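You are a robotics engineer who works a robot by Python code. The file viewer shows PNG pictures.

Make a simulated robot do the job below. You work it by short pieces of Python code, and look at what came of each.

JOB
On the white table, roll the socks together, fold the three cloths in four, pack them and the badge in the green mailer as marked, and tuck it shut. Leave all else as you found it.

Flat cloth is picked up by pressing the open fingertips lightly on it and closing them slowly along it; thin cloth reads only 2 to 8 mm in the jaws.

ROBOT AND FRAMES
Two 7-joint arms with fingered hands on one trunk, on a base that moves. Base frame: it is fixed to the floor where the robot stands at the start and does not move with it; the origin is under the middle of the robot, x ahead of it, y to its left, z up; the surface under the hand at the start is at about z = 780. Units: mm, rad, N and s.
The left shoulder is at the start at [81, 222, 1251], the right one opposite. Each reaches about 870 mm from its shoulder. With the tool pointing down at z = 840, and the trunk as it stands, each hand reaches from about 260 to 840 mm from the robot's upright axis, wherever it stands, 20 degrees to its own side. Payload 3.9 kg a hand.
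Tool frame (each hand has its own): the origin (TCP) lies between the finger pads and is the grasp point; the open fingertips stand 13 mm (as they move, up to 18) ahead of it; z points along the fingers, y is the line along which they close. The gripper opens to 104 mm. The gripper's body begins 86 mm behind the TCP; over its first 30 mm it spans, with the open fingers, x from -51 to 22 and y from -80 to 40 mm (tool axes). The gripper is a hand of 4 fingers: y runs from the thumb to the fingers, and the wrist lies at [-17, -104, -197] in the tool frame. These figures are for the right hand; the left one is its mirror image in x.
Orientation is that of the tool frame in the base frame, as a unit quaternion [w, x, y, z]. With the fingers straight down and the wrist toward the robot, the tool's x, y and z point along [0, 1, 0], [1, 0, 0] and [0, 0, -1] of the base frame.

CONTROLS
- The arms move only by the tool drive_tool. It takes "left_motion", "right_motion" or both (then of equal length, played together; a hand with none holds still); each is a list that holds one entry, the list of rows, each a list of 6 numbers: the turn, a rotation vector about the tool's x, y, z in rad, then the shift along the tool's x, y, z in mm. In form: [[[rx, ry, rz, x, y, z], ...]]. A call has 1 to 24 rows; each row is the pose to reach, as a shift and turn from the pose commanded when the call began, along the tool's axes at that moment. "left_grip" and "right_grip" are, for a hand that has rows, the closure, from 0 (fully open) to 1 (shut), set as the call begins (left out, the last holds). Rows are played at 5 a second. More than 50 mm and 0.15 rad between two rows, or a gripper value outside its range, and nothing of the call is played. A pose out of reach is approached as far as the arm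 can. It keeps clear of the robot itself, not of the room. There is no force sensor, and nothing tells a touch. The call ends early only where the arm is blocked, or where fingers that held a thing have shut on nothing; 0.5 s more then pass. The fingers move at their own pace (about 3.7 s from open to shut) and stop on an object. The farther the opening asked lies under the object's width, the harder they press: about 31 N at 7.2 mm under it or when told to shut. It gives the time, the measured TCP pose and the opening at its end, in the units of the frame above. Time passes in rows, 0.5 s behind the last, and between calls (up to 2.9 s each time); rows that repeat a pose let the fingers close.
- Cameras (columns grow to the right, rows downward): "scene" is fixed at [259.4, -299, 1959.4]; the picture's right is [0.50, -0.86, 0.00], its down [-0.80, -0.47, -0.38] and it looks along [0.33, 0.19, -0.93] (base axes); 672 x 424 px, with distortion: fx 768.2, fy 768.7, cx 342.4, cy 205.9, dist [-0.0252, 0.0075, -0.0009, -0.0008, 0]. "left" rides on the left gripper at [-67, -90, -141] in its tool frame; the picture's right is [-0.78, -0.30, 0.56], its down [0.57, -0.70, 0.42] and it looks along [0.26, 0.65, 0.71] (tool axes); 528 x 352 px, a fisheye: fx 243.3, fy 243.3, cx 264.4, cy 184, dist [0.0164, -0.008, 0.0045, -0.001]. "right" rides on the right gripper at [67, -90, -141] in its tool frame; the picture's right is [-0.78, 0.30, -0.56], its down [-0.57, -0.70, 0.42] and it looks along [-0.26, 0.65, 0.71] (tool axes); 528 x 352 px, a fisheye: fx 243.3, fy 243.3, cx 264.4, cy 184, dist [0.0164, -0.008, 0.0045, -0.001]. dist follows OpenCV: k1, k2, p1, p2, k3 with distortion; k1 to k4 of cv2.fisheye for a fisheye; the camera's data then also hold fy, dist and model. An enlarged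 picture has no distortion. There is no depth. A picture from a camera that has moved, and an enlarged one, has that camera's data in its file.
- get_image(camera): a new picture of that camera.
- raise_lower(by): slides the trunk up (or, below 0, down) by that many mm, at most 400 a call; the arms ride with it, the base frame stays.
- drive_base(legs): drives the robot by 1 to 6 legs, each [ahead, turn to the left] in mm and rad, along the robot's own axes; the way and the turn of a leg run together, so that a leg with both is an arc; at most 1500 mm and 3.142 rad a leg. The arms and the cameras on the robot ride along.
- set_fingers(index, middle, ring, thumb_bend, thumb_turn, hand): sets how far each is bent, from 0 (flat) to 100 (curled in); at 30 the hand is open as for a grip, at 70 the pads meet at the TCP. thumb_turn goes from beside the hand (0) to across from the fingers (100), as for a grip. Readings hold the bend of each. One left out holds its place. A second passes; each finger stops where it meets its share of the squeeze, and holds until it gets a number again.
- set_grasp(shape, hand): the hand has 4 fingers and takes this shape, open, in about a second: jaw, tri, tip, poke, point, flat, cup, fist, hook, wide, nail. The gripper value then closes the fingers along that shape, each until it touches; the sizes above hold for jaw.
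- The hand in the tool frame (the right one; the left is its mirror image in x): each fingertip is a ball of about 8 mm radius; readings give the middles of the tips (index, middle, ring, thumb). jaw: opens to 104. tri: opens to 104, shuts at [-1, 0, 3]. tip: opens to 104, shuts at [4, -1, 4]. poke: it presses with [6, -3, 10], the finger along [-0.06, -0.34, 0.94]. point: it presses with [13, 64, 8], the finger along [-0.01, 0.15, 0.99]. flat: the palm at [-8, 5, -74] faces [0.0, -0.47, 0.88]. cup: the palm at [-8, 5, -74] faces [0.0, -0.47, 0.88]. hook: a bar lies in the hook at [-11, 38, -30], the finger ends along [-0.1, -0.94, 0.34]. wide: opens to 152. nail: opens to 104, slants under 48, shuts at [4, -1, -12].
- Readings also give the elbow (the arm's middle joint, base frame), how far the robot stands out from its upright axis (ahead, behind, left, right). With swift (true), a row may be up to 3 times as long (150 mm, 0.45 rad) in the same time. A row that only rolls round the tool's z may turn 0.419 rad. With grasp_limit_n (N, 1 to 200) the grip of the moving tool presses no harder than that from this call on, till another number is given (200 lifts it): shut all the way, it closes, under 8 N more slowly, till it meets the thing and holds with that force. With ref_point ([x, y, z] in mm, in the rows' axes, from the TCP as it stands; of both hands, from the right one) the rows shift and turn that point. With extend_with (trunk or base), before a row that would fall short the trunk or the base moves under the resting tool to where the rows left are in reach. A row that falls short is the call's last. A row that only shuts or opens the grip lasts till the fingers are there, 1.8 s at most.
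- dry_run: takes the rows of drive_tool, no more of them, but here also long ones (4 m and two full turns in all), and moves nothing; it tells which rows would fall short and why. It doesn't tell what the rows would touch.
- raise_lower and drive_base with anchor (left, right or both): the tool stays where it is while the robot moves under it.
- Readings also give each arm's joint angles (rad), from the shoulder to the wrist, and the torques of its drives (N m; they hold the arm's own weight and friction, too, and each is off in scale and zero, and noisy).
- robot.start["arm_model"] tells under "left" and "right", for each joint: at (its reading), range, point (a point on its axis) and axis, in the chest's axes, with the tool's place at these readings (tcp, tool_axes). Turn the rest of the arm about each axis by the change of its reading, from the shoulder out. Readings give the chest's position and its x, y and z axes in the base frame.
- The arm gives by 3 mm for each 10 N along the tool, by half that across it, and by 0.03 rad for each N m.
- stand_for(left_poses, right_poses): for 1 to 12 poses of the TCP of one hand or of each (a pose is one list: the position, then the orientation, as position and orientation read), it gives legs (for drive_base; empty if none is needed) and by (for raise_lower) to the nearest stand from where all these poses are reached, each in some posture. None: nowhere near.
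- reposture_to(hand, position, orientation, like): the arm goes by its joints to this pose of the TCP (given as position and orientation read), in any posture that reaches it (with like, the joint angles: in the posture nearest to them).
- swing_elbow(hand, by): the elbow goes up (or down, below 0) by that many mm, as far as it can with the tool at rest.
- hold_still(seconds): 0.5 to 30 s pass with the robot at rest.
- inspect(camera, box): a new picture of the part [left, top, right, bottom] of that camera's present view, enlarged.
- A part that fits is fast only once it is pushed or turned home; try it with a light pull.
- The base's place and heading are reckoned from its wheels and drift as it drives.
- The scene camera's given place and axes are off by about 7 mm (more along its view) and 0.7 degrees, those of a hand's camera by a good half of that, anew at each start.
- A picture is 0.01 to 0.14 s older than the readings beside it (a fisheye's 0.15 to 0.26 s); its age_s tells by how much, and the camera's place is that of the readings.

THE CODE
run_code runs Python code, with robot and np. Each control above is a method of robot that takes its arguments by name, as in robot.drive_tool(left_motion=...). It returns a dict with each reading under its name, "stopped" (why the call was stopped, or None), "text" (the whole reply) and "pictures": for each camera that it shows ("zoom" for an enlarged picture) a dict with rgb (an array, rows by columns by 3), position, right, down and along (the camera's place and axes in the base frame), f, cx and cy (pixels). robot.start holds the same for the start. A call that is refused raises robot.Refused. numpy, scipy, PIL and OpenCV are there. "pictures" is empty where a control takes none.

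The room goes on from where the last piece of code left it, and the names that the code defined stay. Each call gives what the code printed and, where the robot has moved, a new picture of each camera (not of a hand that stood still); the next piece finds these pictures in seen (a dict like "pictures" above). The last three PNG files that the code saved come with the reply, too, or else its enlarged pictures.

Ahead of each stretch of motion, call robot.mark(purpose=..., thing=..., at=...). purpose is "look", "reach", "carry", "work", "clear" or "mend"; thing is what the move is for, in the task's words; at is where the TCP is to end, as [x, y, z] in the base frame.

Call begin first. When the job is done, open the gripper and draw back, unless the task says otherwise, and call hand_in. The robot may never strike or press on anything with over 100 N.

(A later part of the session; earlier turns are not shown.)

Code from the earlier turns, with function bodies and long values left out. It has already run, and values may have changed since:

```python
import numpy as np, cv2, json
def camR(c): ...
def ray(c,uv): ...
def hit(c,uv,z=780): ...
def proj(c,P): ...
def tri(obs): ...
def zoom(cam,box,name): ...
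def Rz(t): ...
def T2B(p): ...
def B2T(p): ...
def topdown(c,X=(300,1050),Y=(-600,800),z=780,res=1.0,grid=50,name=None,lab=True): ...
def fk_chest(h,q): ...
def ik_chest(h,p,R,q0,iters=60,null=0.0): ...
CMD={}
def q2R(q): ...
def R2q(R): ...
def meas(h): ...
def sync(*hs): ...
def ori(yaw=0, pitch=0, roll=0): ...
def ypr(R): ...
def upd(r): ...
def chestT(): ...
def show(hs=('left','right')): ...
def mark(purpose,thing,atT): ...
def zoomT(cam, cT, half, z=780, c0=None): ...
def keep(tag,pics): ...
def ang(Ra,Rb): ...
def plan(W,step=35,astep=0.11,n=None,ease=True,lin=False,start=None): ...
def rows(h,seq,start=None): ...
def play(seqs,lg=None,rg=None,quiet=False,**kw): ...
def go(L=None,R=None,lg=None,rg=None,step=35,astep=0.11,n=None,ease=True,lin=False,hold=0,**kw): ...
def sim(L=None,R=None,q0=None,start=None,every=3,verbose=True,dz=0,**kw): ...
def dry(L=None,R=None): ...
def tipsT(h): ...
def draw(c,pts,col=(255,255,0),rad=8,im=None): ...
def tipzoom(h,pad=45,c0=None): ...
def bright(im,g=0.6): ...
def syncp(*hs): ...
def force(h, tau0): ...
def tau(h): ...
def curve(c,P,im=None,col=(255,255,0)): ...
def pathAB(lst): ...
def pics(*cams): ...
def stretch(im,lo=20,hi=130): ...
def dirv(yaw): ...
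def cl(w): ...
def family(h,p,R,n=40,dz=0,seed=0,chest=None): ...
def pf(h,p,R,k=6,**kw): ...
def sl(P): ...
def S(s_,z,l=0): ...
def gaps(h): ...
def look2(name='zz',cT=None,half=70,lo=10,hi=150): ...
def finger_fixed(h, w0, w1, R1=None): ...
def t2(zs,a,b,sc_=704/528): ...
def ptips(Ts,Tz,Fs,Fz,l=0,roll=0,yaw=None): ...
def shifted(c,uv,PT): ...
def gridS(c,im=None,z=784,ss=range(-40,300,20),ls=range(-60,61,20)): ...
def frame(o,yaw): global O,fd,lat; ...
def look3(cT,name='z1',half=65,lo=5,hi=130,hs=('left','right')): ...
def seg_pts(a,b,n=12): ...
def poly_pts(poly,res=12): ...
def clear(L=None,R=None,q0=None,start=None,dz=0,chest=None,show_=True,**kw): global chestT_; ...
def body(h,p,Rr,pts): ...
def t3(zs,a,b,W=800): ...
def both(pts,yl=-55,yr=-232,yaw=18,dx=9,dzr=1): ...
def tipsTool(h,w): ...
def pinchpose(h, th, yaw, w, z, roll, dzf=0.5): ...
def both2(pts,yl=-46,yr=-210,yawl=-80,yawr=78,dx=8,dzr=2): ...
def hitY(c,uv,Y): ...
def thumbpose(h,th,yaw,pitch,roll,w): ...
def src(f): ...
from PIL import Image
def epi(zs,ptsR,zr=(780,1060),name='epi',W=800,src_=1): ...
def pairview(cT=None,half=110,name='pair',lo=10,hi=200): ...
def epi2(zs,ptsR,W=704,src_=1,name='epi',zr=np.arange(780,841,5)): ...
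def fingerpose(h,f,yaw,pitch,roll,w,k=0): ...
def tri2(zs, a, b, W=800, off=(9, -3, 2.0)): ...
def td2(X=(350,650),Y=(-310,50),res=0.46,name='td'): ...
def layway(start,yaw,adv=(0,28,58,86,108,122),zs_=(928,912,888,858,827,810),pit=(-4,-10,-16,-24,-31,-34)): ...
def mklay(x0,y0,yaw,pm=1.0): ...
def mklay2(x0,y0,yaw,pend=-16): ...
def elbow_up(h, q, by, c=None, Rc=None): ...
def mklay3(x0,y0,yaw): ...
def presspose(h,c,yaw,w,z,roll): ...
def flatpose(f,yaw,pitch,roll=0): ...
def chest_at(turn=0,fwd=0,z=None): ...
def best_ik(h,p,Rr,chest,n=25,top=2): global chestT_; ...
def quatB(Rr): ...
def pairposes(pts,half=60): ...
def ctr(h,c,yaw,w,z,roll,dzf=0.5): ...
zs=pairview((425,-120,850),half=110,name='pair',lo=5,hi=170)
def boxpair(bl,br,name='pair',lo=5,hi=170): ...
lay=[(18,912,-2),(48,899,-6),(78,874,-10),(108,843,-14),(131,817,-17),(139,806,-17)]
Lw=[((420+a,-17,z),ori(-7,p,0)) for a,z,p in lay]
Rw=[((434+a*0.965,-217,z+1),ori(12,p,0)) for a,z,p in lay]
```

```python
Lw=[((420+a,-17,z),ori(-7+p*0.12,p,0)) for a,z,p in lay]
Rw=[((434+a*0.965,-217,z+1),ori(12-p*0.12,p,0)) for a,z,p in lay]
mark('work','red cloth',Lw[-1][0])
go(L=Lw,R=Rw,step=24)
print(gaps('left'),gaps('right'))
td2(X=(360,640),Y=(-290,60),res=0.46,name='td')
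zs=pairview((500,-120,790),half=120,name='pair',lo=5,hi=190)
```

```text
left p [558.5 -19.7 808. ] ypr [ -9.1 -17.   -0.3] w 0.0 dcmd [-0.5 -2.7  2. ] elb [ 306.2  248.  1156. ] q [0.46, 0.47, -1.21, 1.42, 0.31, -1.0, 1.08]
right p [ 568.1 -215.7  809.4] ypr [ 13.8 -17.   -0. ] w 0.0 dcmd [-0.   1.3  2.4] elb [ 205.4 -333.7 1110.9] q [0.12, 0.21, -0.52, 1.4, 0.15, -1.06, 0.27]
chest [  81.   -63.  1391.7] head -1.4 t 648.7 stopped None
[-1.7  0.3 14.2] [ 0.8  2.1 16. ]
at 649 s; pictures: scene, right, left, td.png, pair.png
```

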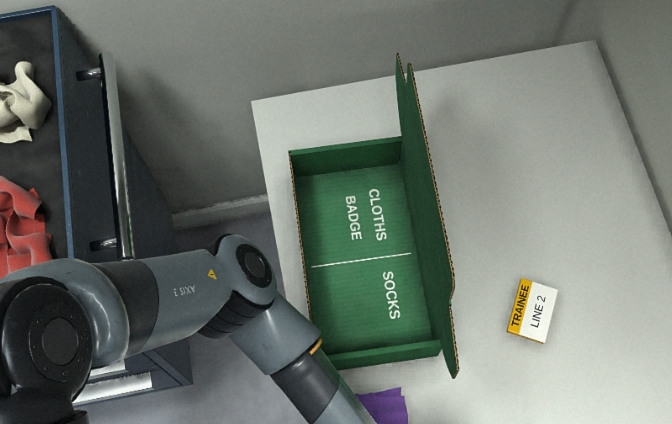

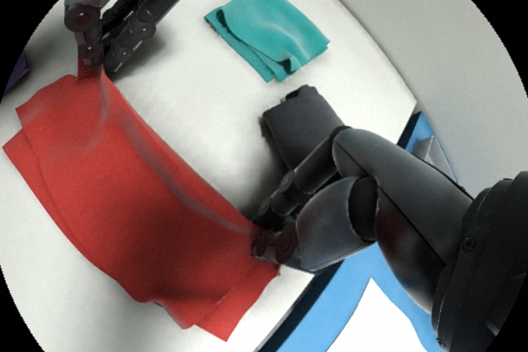

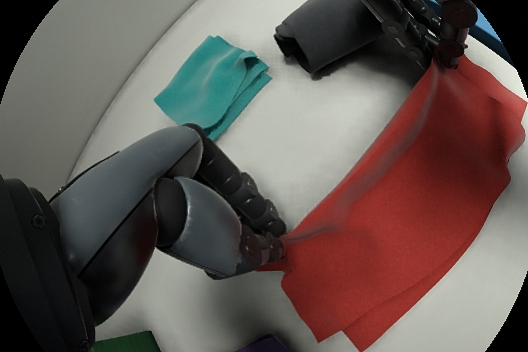

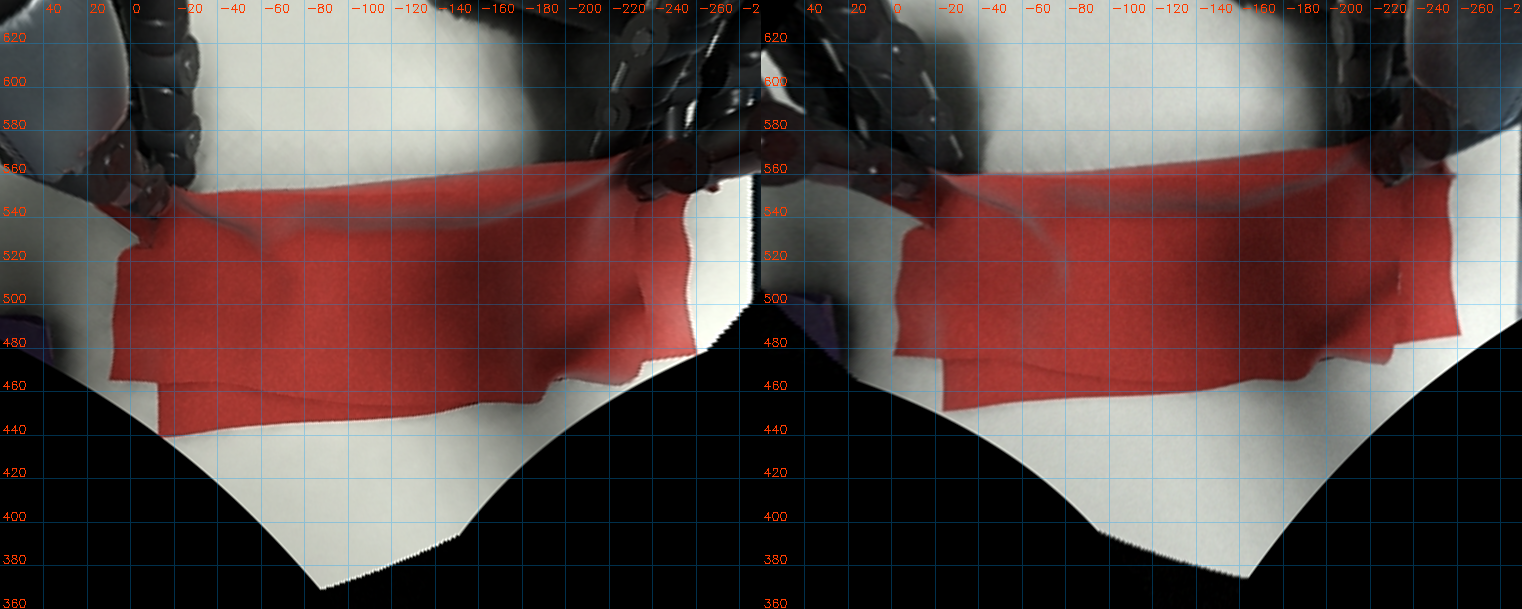

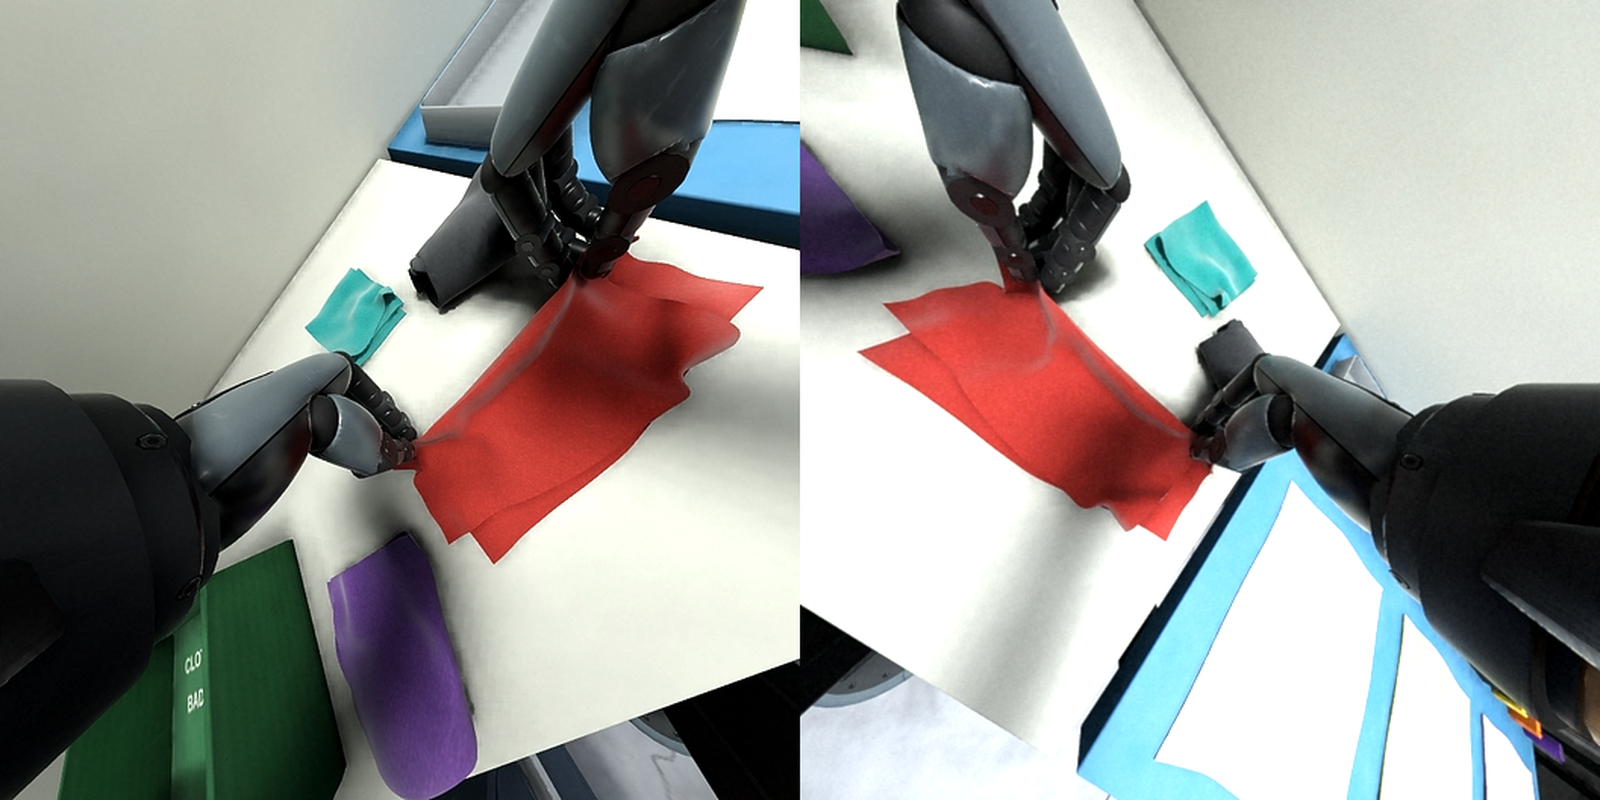

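```python
tl=tipsT('left')[3]; tr=tipsT('right')[3]; print(tl,tr)
tl=tl-(meas('left')[0]-CMD['left'][0]); tr=tr-(meas('right')[0]-CMD['right'][0])
Lw=[thumbpose('left',(tl[0]+a,tl[1],z),-9,p,0,20) for a,z,p in[(0,808,-16),(9,804,-11),(20,802,-5),(28,812,0),(26,845,0)]]
Rw=[thumbpose('right',(tr[0]+a,tr[1],z),14,p,0,18) for a,z,p in[(0,810,-16),(6,806,-11),(12,805,-6),(15,817,-1),(12,850,0)]]
r=clear(L=Lw,R=Rw,step=14)
print(tipsTool('right',18)@Rw[2][1].T+Rw[2][0])
mark('clear','red cloth',Lw[-1][0])
go(L=[Lw[0]],R=[Rw[0]],n=1,hold=3,lg=cl(20),rg=cl(18),quiet=True)
go(L=Lw[1:],R=Rw[1:],step=14)
td2(X=(380,660),Y=(-290,60),res=0.46,name='td')
zs=pairview((500,-120,790),half=120,name='pair',lo=5,hi=190)
```

```text
[548.4 -17.7 807.6] [ 555.2 -219.   809.3]
left n 7 ikerr 0.1 margin 0.86 (2, 0) {'lid': (65, 'fore2', 0), 'walls': (153, 'fore1', 3), 'cab': (223, 'elbow', 3)} q [0.38, 0.53, -1.18, 1.52, -0.07, -0.9, 1.27] elb [ 284.6  270.8 1154.3]
right n 7 ikerr 0.2 margin 0.61 (2, 0) {'lid': (267, 'cam', 0), 'walls': (347, 'cam', 0), 'cab': (618, 'cam', 6)} q [-0.05, 0.26, -0.5, 1.62, 0.03, -0.83, 0.3] elb [ 156.1 -348.4 1107.9]
arms (26, 'cam', 'cam', 0)
[[ 597.9 -203.5  801.3]
 [ 603.1 -223.2  800.4]
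 [ 607.5 -243.2  804.4]
 [ 567.2 -220.3  805. ]]
left p [592.8 -18.8 849.5] ypr [-9.1 -0.1 -0.2] w 19.4 dcmd [-0.2 -1.   1.3] elb [ 285.2  271.3 1154.2] q [0.38, 0.54, -1.17, 1.53, -0.07, -0.9, 1.26]
right p [ 584.5 -216.   855.4] ypr [14.  -0.3 -0.3] w 17.4 dcmd [0.4 0.1 2.2] elb [ 156.7 -348.2 1107. ] q [-0.04, 0.26, -0.5, 1.62, 0.03, -0.84, 0.3]
chest [  81.1  -63.  1391.1] head -1.4 t 651.7 stopped None
at 652 s; pictures: scene, right, left, td.png, pair.png
```

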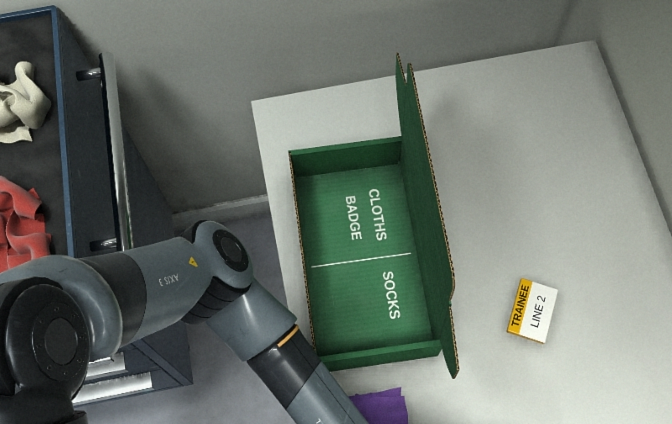

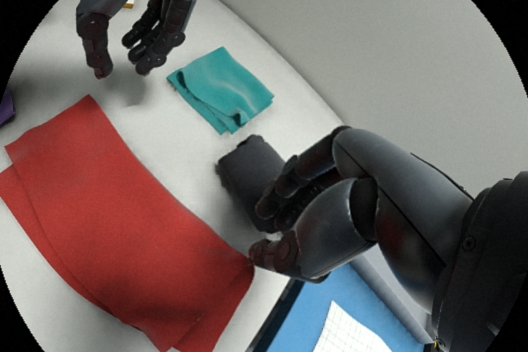

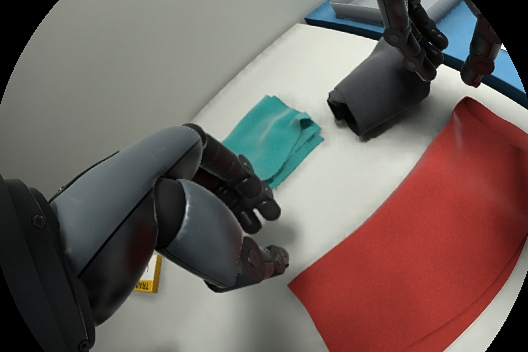

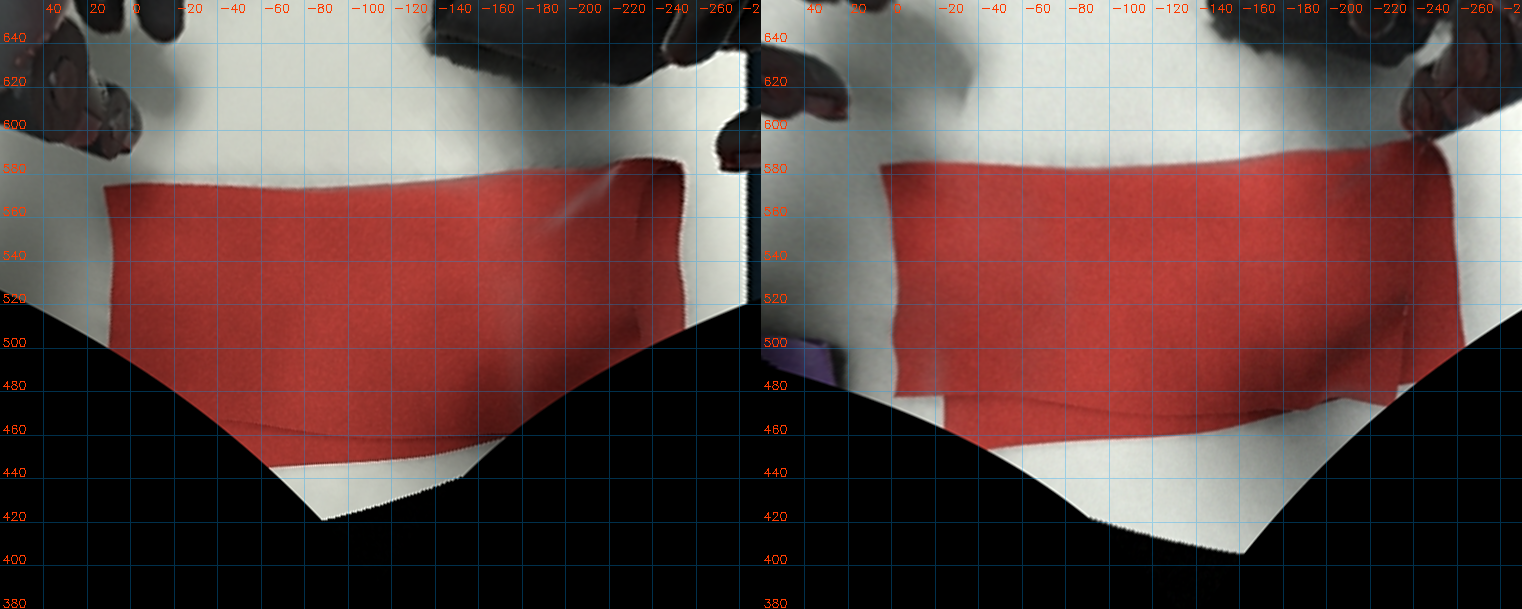

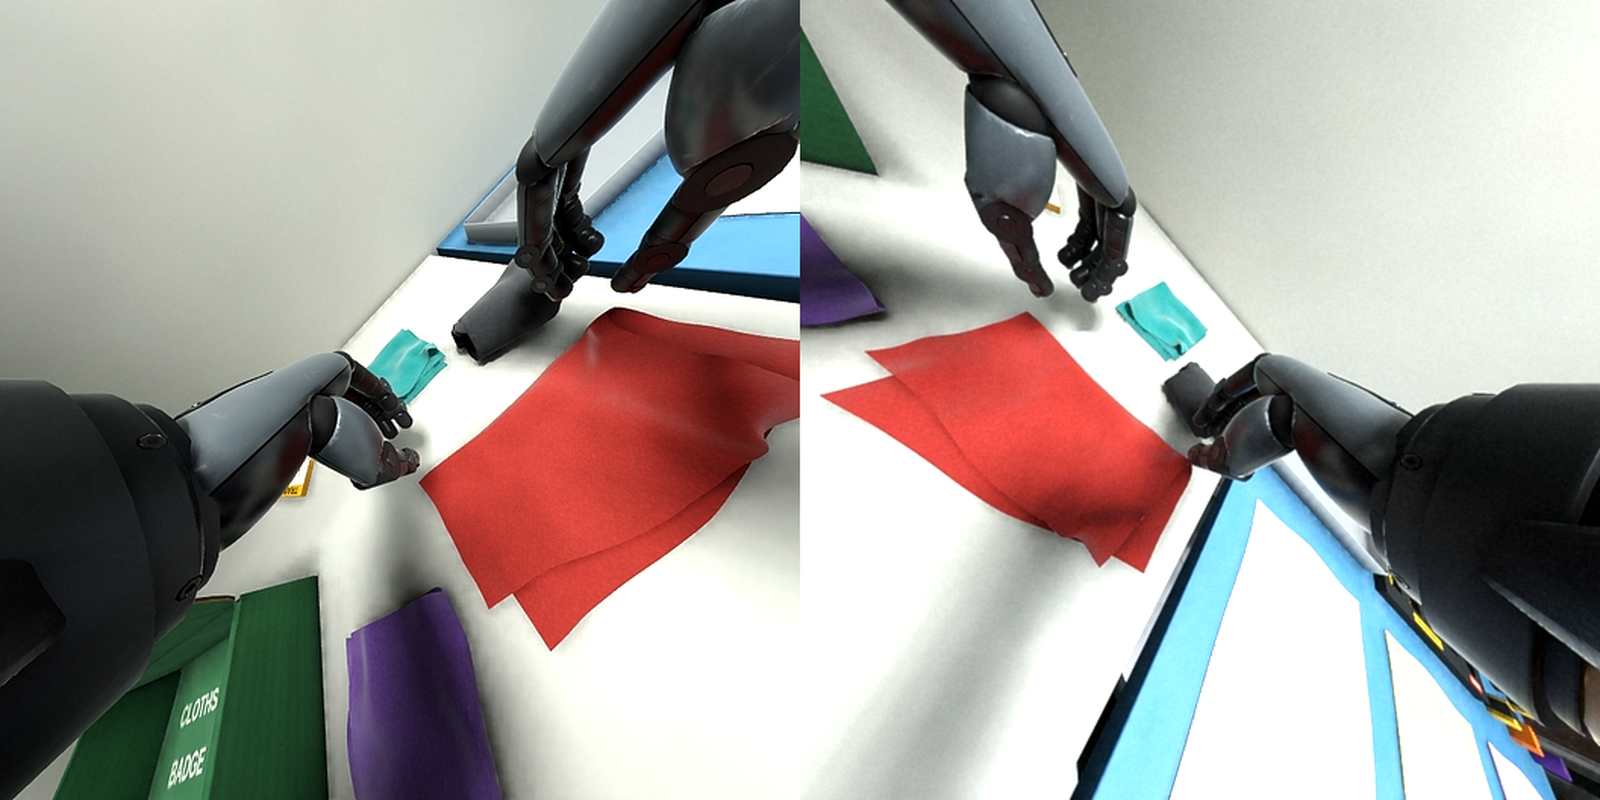

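```python
T1=thumbpose('left',(480,0,800),-9,12,0,20)
Lw=[((545,-10,850),ori(-9,5,0)),(T1[0]+[6,0,18],T1[1]),T1]
r=clear(L=Lw)
mark('reach','red cloth',T1[0])
go(L=Lw)
print(tipsT('left').round(1))
td2(X=(380,660),Y=(-290,60),res=0.46,name='td')
```

```text
left n 5 ikerr 0.0 margin 0.86 (4, 2) {'lid': (71, 'wrist', 0), 'walls': (132, 'wrist', 4), 'cab': (141, 'elbow', 4)} q [0.07, 0.58, -1.2, 1.52, -0.77, -0.78, 1.69] elb [ 192.3  292.5 1135.7]
arms (45, 'cam', 'cam', 0)
left p [497.   -4.5 808.4] ypr [-9.  12.1 -0.4] w 19.4 dcmd [-0.2 -1.8  1.4] elb [ 195.7  294.  1137. ] q [0.08, 0.59, -1.21, 1.52, -0.76, -0.78, 1.7]
chest [  81.3  -63.2 1391.3] head -1.4 t 653.3 stopped None
[[514.3 -15.6 808.7]
 [516.7   4.1 808.6]
 [518.2  23.6 811.3]
 [480.7  -1.1 801.5]]
at 653 s; pictures: scene, left, td.png
```

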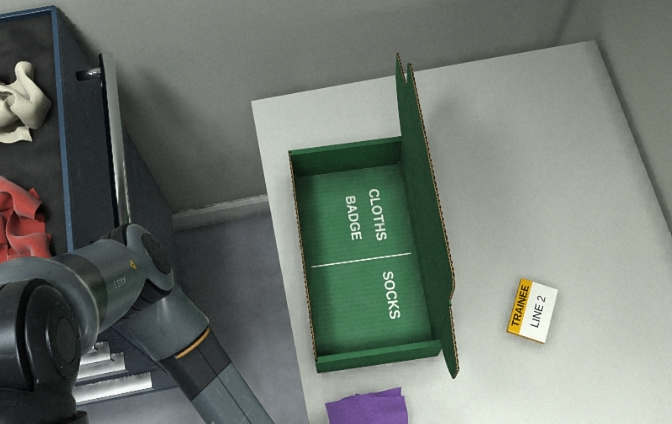

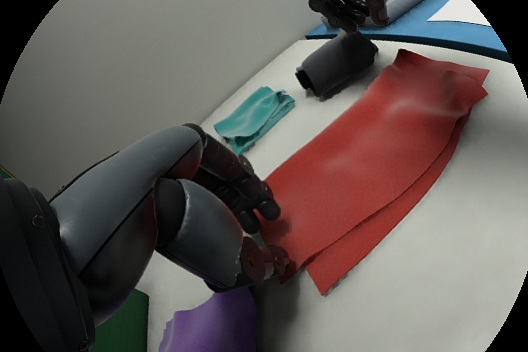

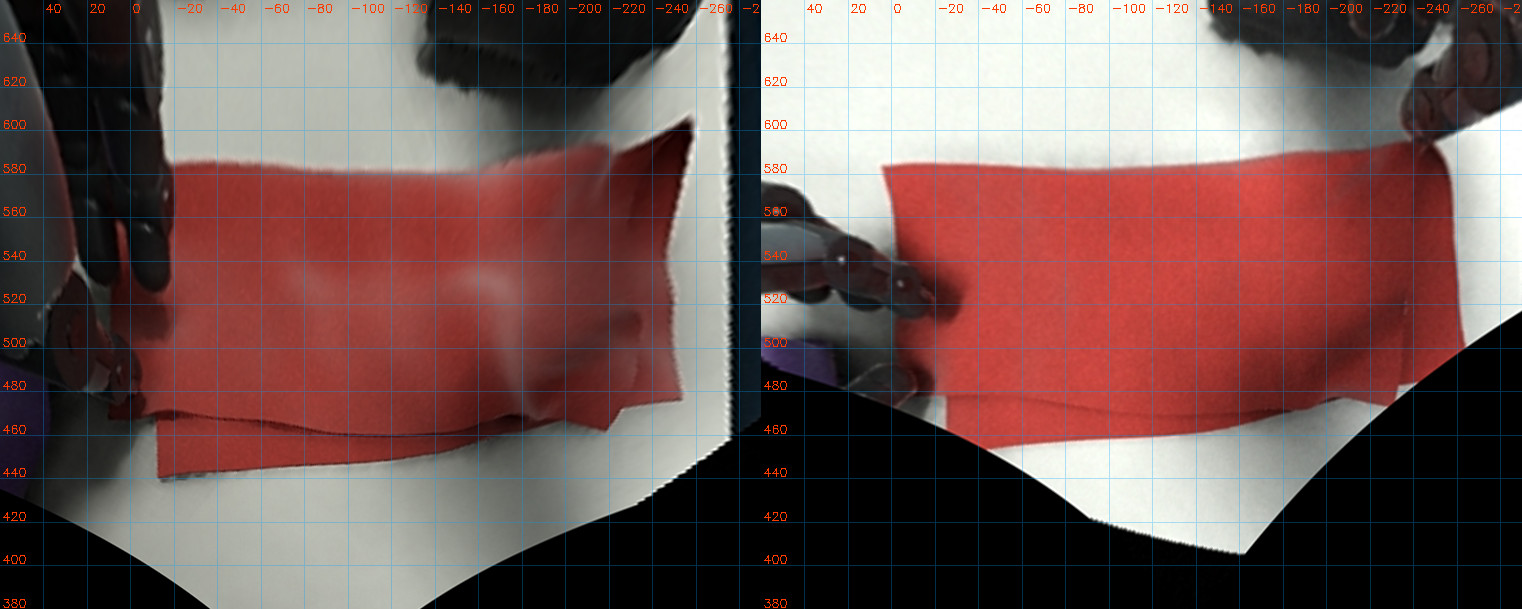

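```python
mark('work','red cloth',thumbpose('left',(455,-10,786),-9,12,0,20)[0])
go(L=[thumbpose('left',(479,2,785.5),-9,12,0,20)],n=2)
print(tipsT('left').round(1))
go(L=[thumbpose('left',(466,-2,785.5),-9,12,0,20)],n=3)
print(tipsT('left').round(1))
td2(X=(380,660),Y=(-290,60),res=0.46,name='td')
```

```text
left p [495.9  -2.1 795. ] ypr [-9.  12.1 -0.3] w 19.5 dcmd [-0.2 -1.4  2.5] elb [ 195.2  289.2 1135. ] q [0.08, 0.57, -1.21, 1.46, -0.8, -0.75, 1.74]
chest [  80.5  -63.1 1391.3] head -1.4 t 654.1 stopped None
[[513.2 -13.2 795.3]
 [515.6   6.5 795.3]
 [517.1  26.  798. ]
 [479.6   1.3 788.1]]
left p [484.   -6.2 794.7] ypr [-9.  12.1 -0.3] w 19.7 dcmd [ 0.8 -1.5  2.2] elb [ 187.7  289.3 1134.1] q [0.06, 0.57, -1.22, 1.48, -0.83, -0.77, 1.75]
chest [  81.   -63.2 1391.3] head -1.4 t 655.1 stopped None
[[501.3 -17.4 795. ]
 [503.7   2.4 795. ]
 [505.1  21.8 797.7]
 [466.8  -4.  789.4]]
at 655 s; pictures: scene, left, td.png
```

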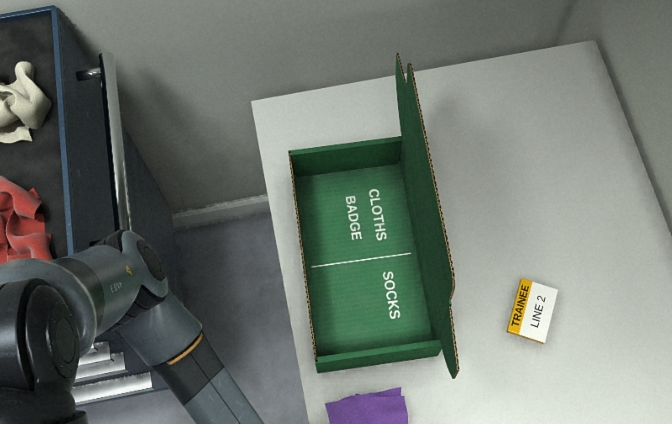

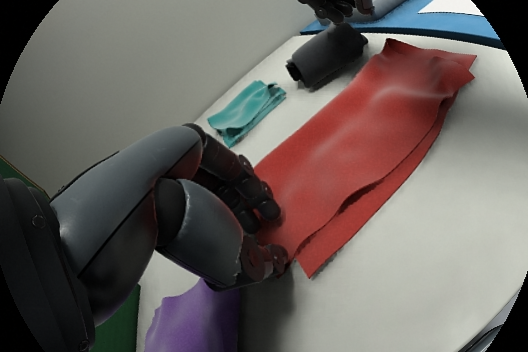

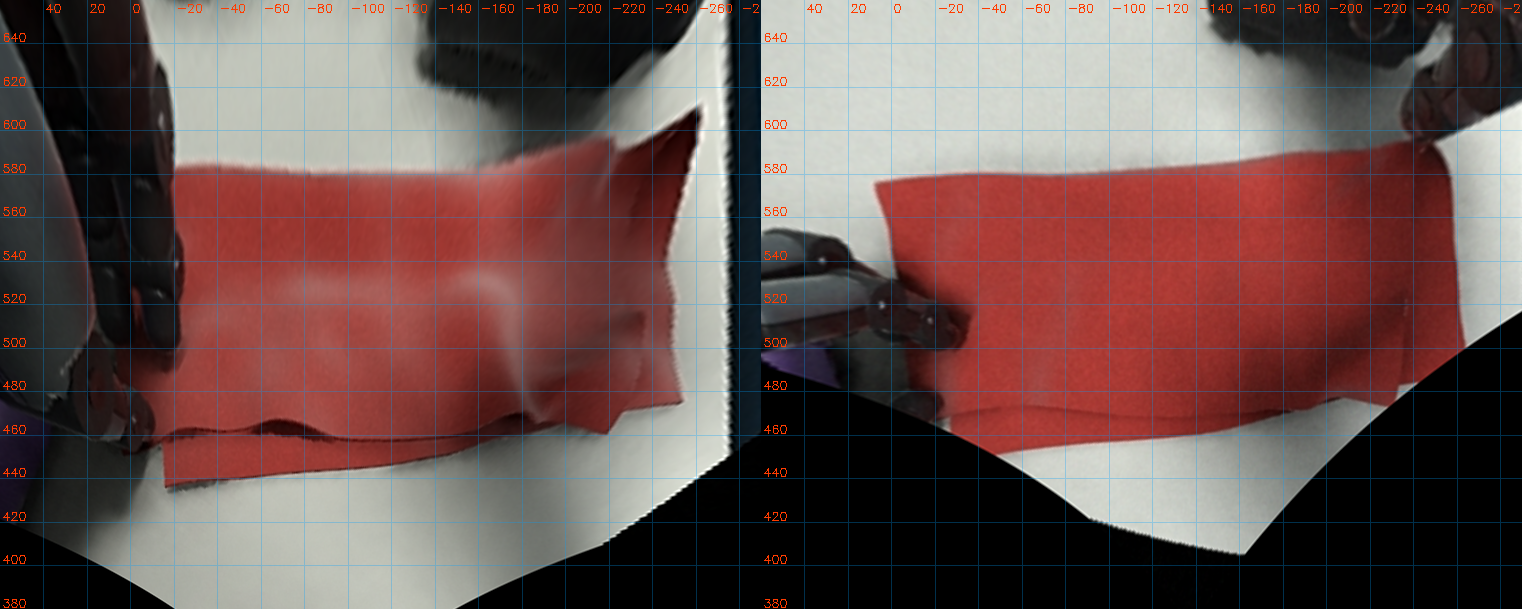

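```python
Rw=[((545,-210,862),ori(40,0,0)),((490,-198,835),ori(72,0,0))]
r=clear(R=Rw)
mark('reach','red cloth',(490,-198,800))
go(R=Rw,rg=cl(30))
td2(X=(400,640),Y=(-300,-60),res=0.33,name='td')
zl=look3((485,-205,786),name='z1',half=55,lo=5,hi=170)
```

```text
right n 11 ikerr 0.3 margin 0.69 (2, 0) {'lid': (288, 'cam', 0), 'walls': (347, 'fing', 10), 'cab': (619, 'cam', 0)} q [0.12, 0.75, -0.83, 1.78, 1.03, -0.76, -0.71] elb [ 196.5 -469.7 1170.1]
arms (118, 'fing', 'fing', 10)
right p [ 489.8 -198.9  837.1] ypr [71.9 -0.1 -0.1] w 28.7 dcmd [-0.2 -0.9  2.1] elb [ 196.2 -471.1 1171. ] q [0.12, 0.76, -0.82, 1.78, 1.02, -0.76, -0.7]
chest [  80.5  -63.2 1391.3] head -1.4 t 657.9 stopped None
at 658 s; pictures: scene, right, td.png, z1.png
```

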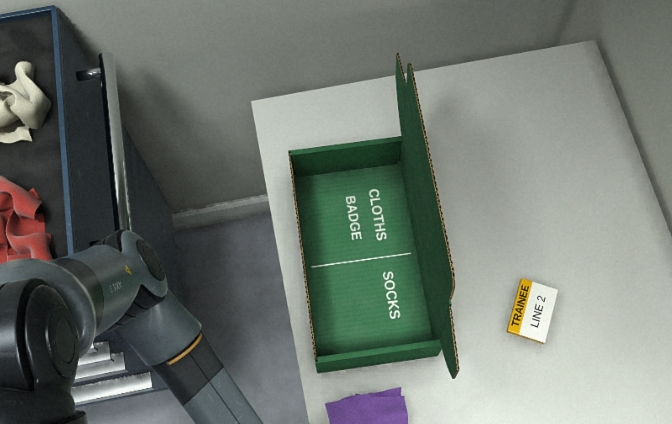

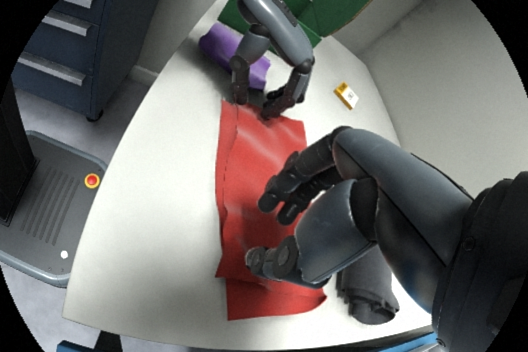

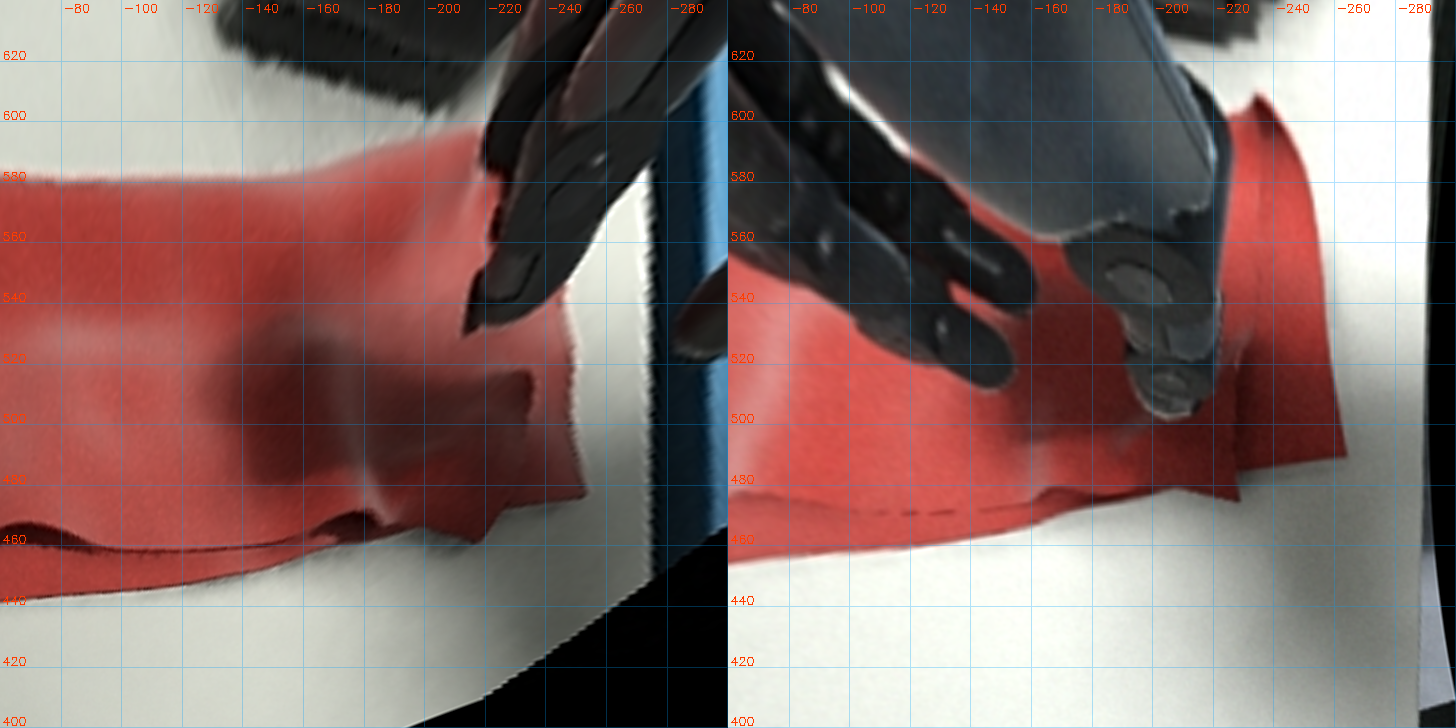

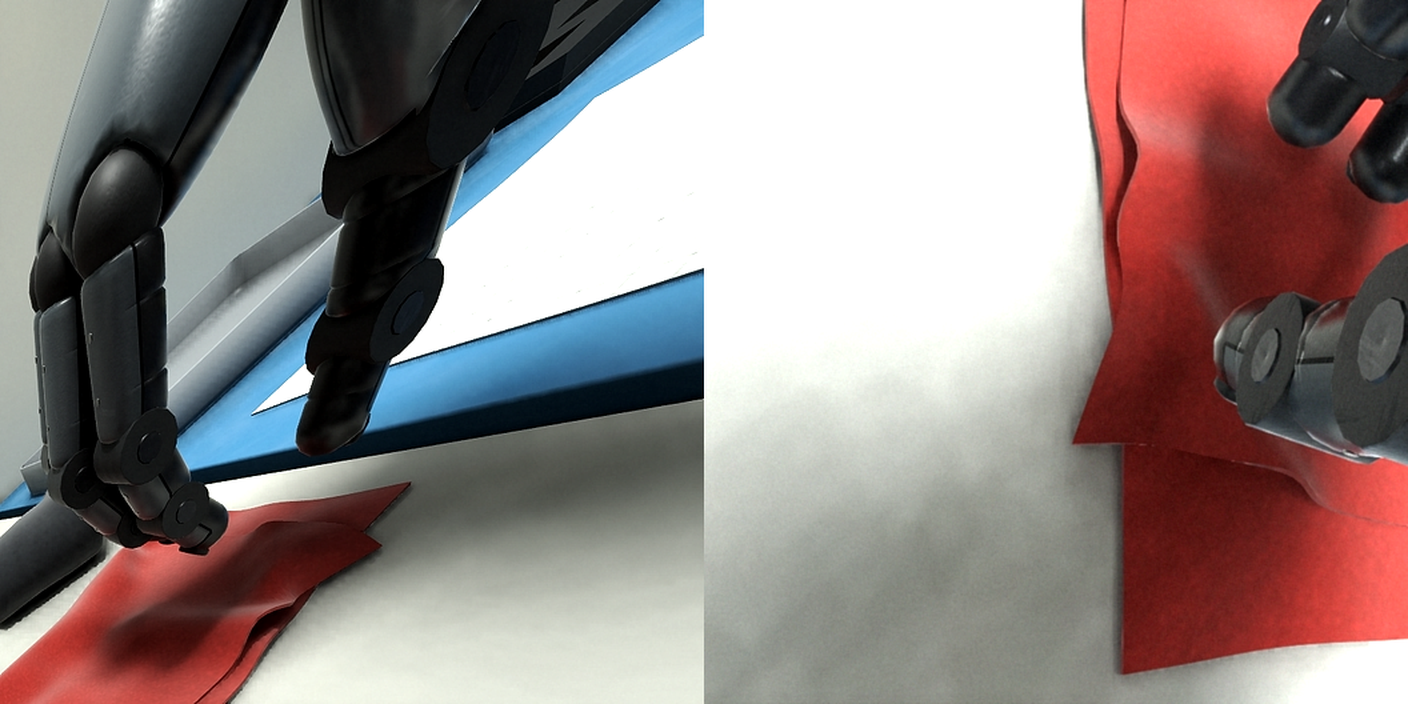

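```python
T2=thumbpose('right',(481,-220,798),72,12,0,29)
r=clear(R=[T2])
mark('reach','red cloth',T2[0])
go(R=[T2])
print(tipsT('right').round(1))
td2(X=(400,640),Y=(-300,-60),res=0.33,name='td')
zl=look3((481,-220,786),name='z1',half=35,lo=5,hi=170)
```

```text
right n 2 ikerr 0.2 margin 0.8 (4, 0) {'lid': (304, 'fing', 0), 'walls': (353, 'fing', 0), 'cab': (632, 'fing', 0)} q [0.1, 0.74, -0.79, 1.62, 1.48, -0.62, -1.18] elb [ 192.2 -468.2 1168. ]
arms (122, 'fing', 'fing', 0)
right p [ 488.2 -199.8  808. ] ypr [72.1 12.2 -0.1] w 28.8 dcmd [ 0.5 -0.4  2.1] elb [ 189.6 -467.8 1167. ] q [0.09, 0.74, -0.77, 1.63, 1.47, -0.62, -1.18]
chest [  80.8  -63.3 1391.3] head -1.4 t 658.8 stopped None
[[ 486.2 -175.4  808. ]
 [ 506.1 -181.6  809. ]
 [ 524.9 -188.2  812.7]
 [ 481.1 -220.8  799.8]]
at 659 s; pictures: scene, right, td.png, z1.png
```

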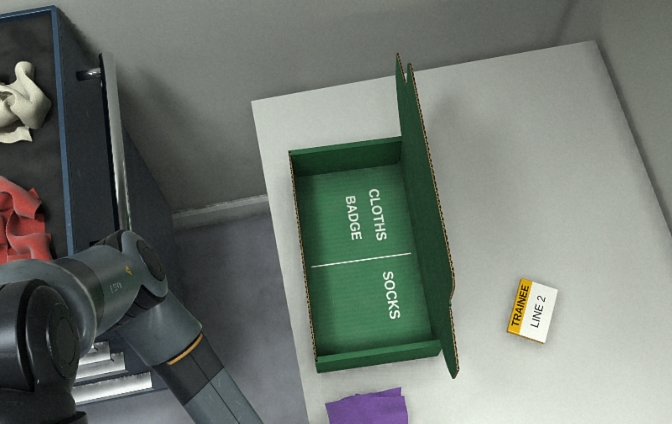

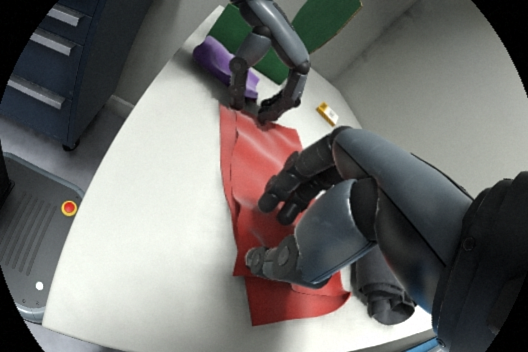

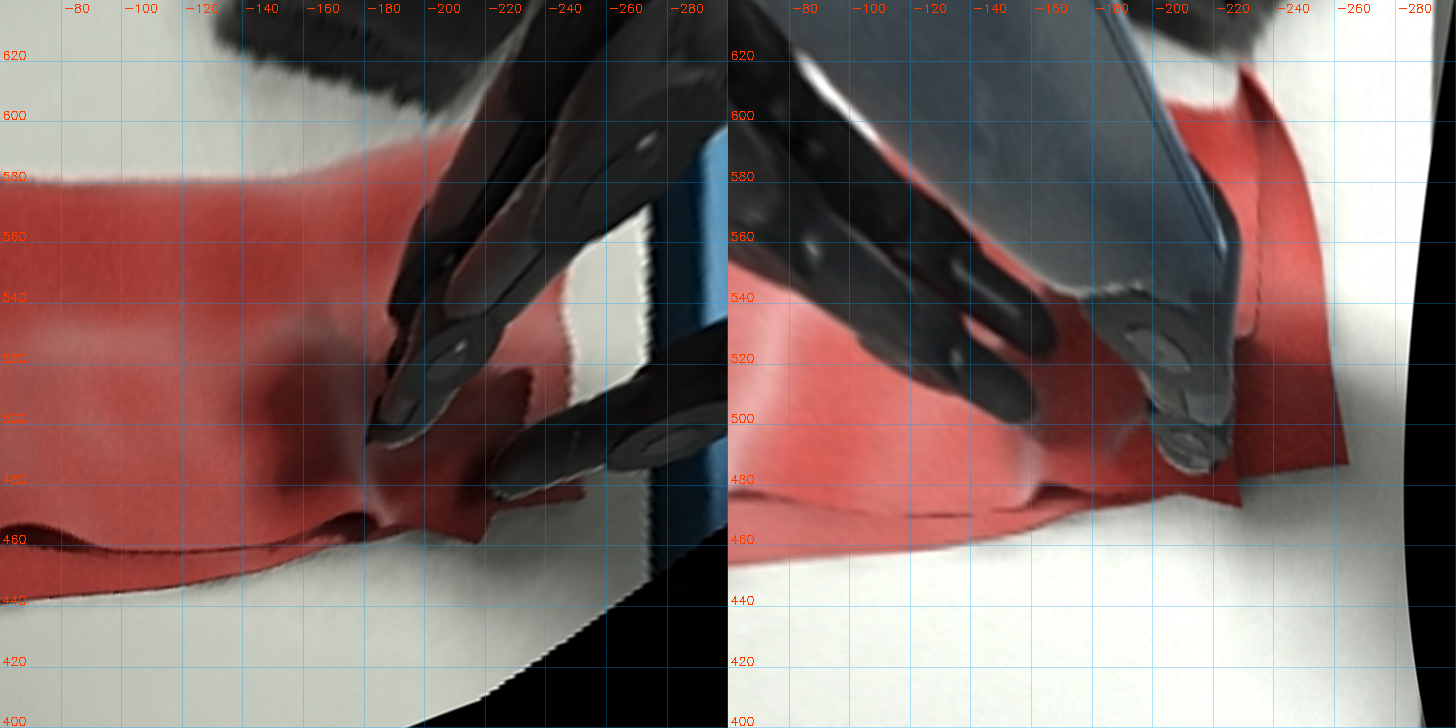

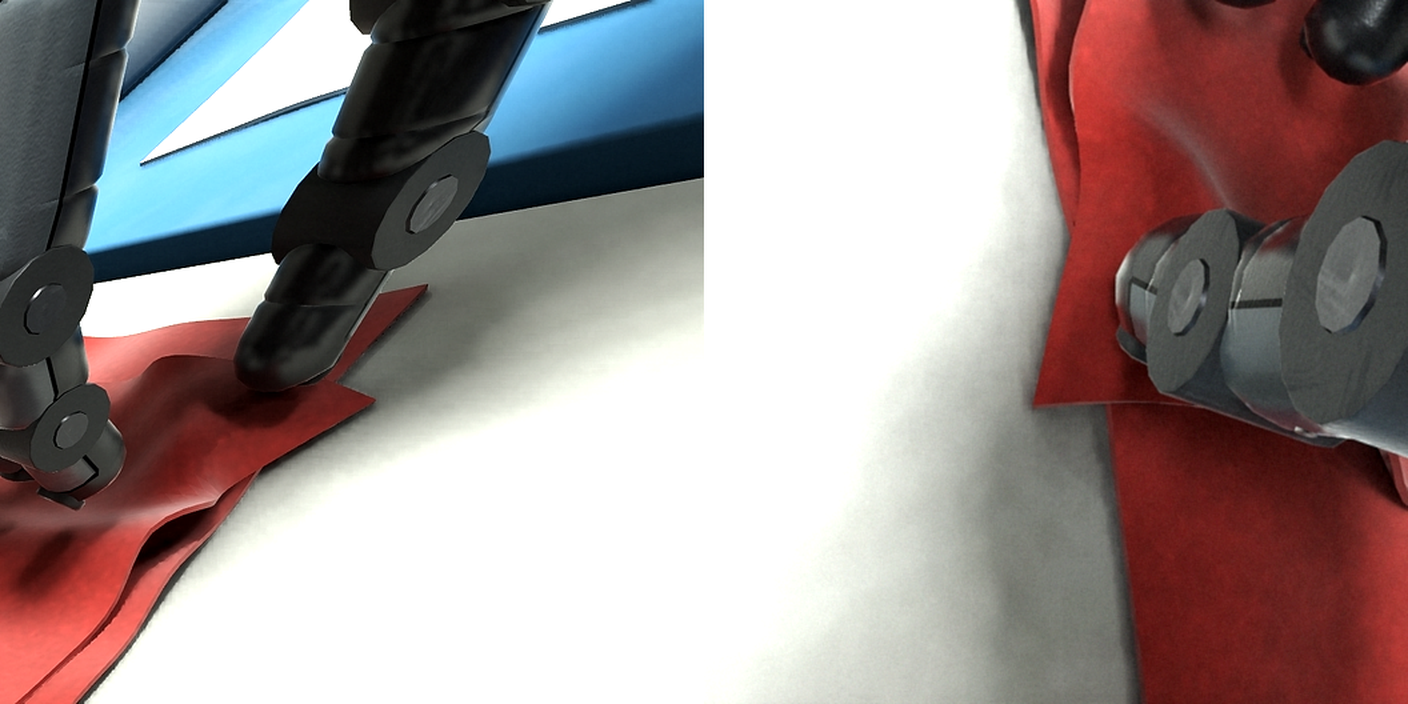

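```python
go(R=[thumbpose('right',(477,-222,788.5),72,12,0,29)],n=2)
print(tipsT('right').round(1))
zl=look3((481,-220,786),name='z1',half=35,lo=5,hi=170)
```

```text
right p [ 483.5 -201.9  799.4] ypr [72.1 11.9 -0.2] w 29.0 dcmd [-0.2 -0.6  3. ] elb [ 188.1 -465.3 1165. ] q [0.09, 0.73, -0.77, 1.61, 1.48, -0.62, -1.21]
chest [  80.5  -63.2 1391.3] head -1.4 t 659.7 stopped None
[[ 481.6 -177.5  799.3]
 [ 501.4 -183.7  800.3]
 [ 520.2 -190.3  804. ]
 [ 476.4 -222.9  791.3]]
at 660 s; pictures: scene, right, z1.png
```

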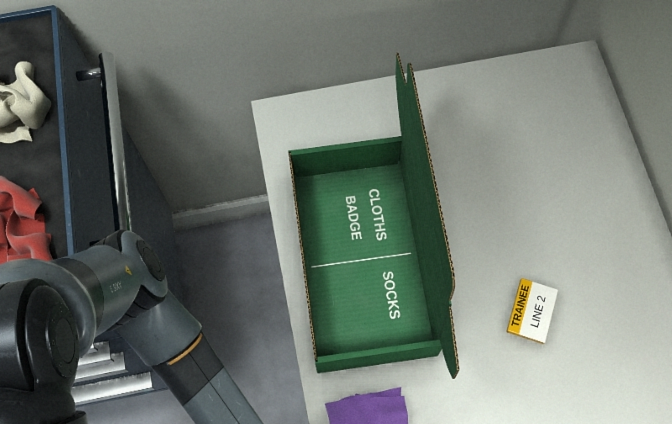

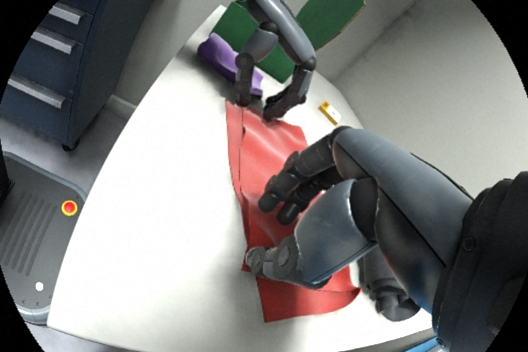

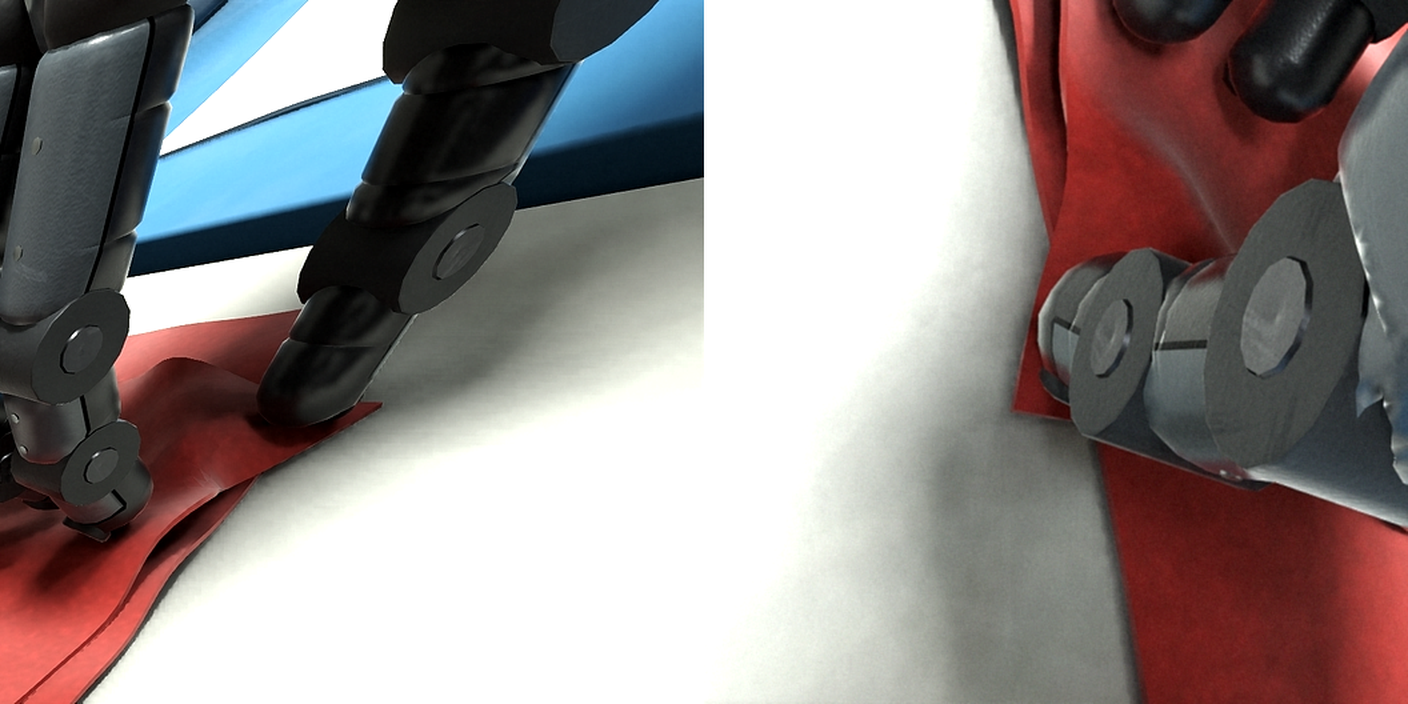

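```python
mark('work','red cloth',thumbpose('right',(480,-250,788),72,15,0,29)[0])
go(L=[thumbpose('left',(461,-5,785.5),-9,12,0,20)],R=[thumbpose('right',(477,-236,788.3),72,15,0,29)],n=3)
print(tipsT('right').round(1))
td2(X=(400,640),Y=(-300,40),res=0.45,name='td')
zl=look3((481,-230,786),name='z1',half=45,lo=5,hi=170)
```

```text
left p [478.3  -9.5 795.1] ypr [-9.  12.1 -0.3] w 20.0 dcmd [ 0.2 -1.7  2.6] elb [ 184.9  287.7 1132.9] q [0.05, 0.56, -1.22, 1.48, -0.83, -0.78, 1.75]
right p [ 483.7 -215.4  800.6] ypr [72.  15.2  0.1] w 29.1 dcmd [0.2 0.3 3.3] elb [ 182.5 -466.9 1164.7] q [0.06, 0.73, -0.7, 1.56, 1.64, -0.67, -1.38]
chest [  80.6  -63.  1391.3] head -1.4 t 660.8 stopped None
[[ 481.8 -191.1  801.9]
 [ 501.6 -197.3  802.7]
 [ 520.3 -204.1  806.3]
 [ 477.4 -234.6  791.9]]
at 661 s; pictures: scene, right, left, td.png, z1.png
```

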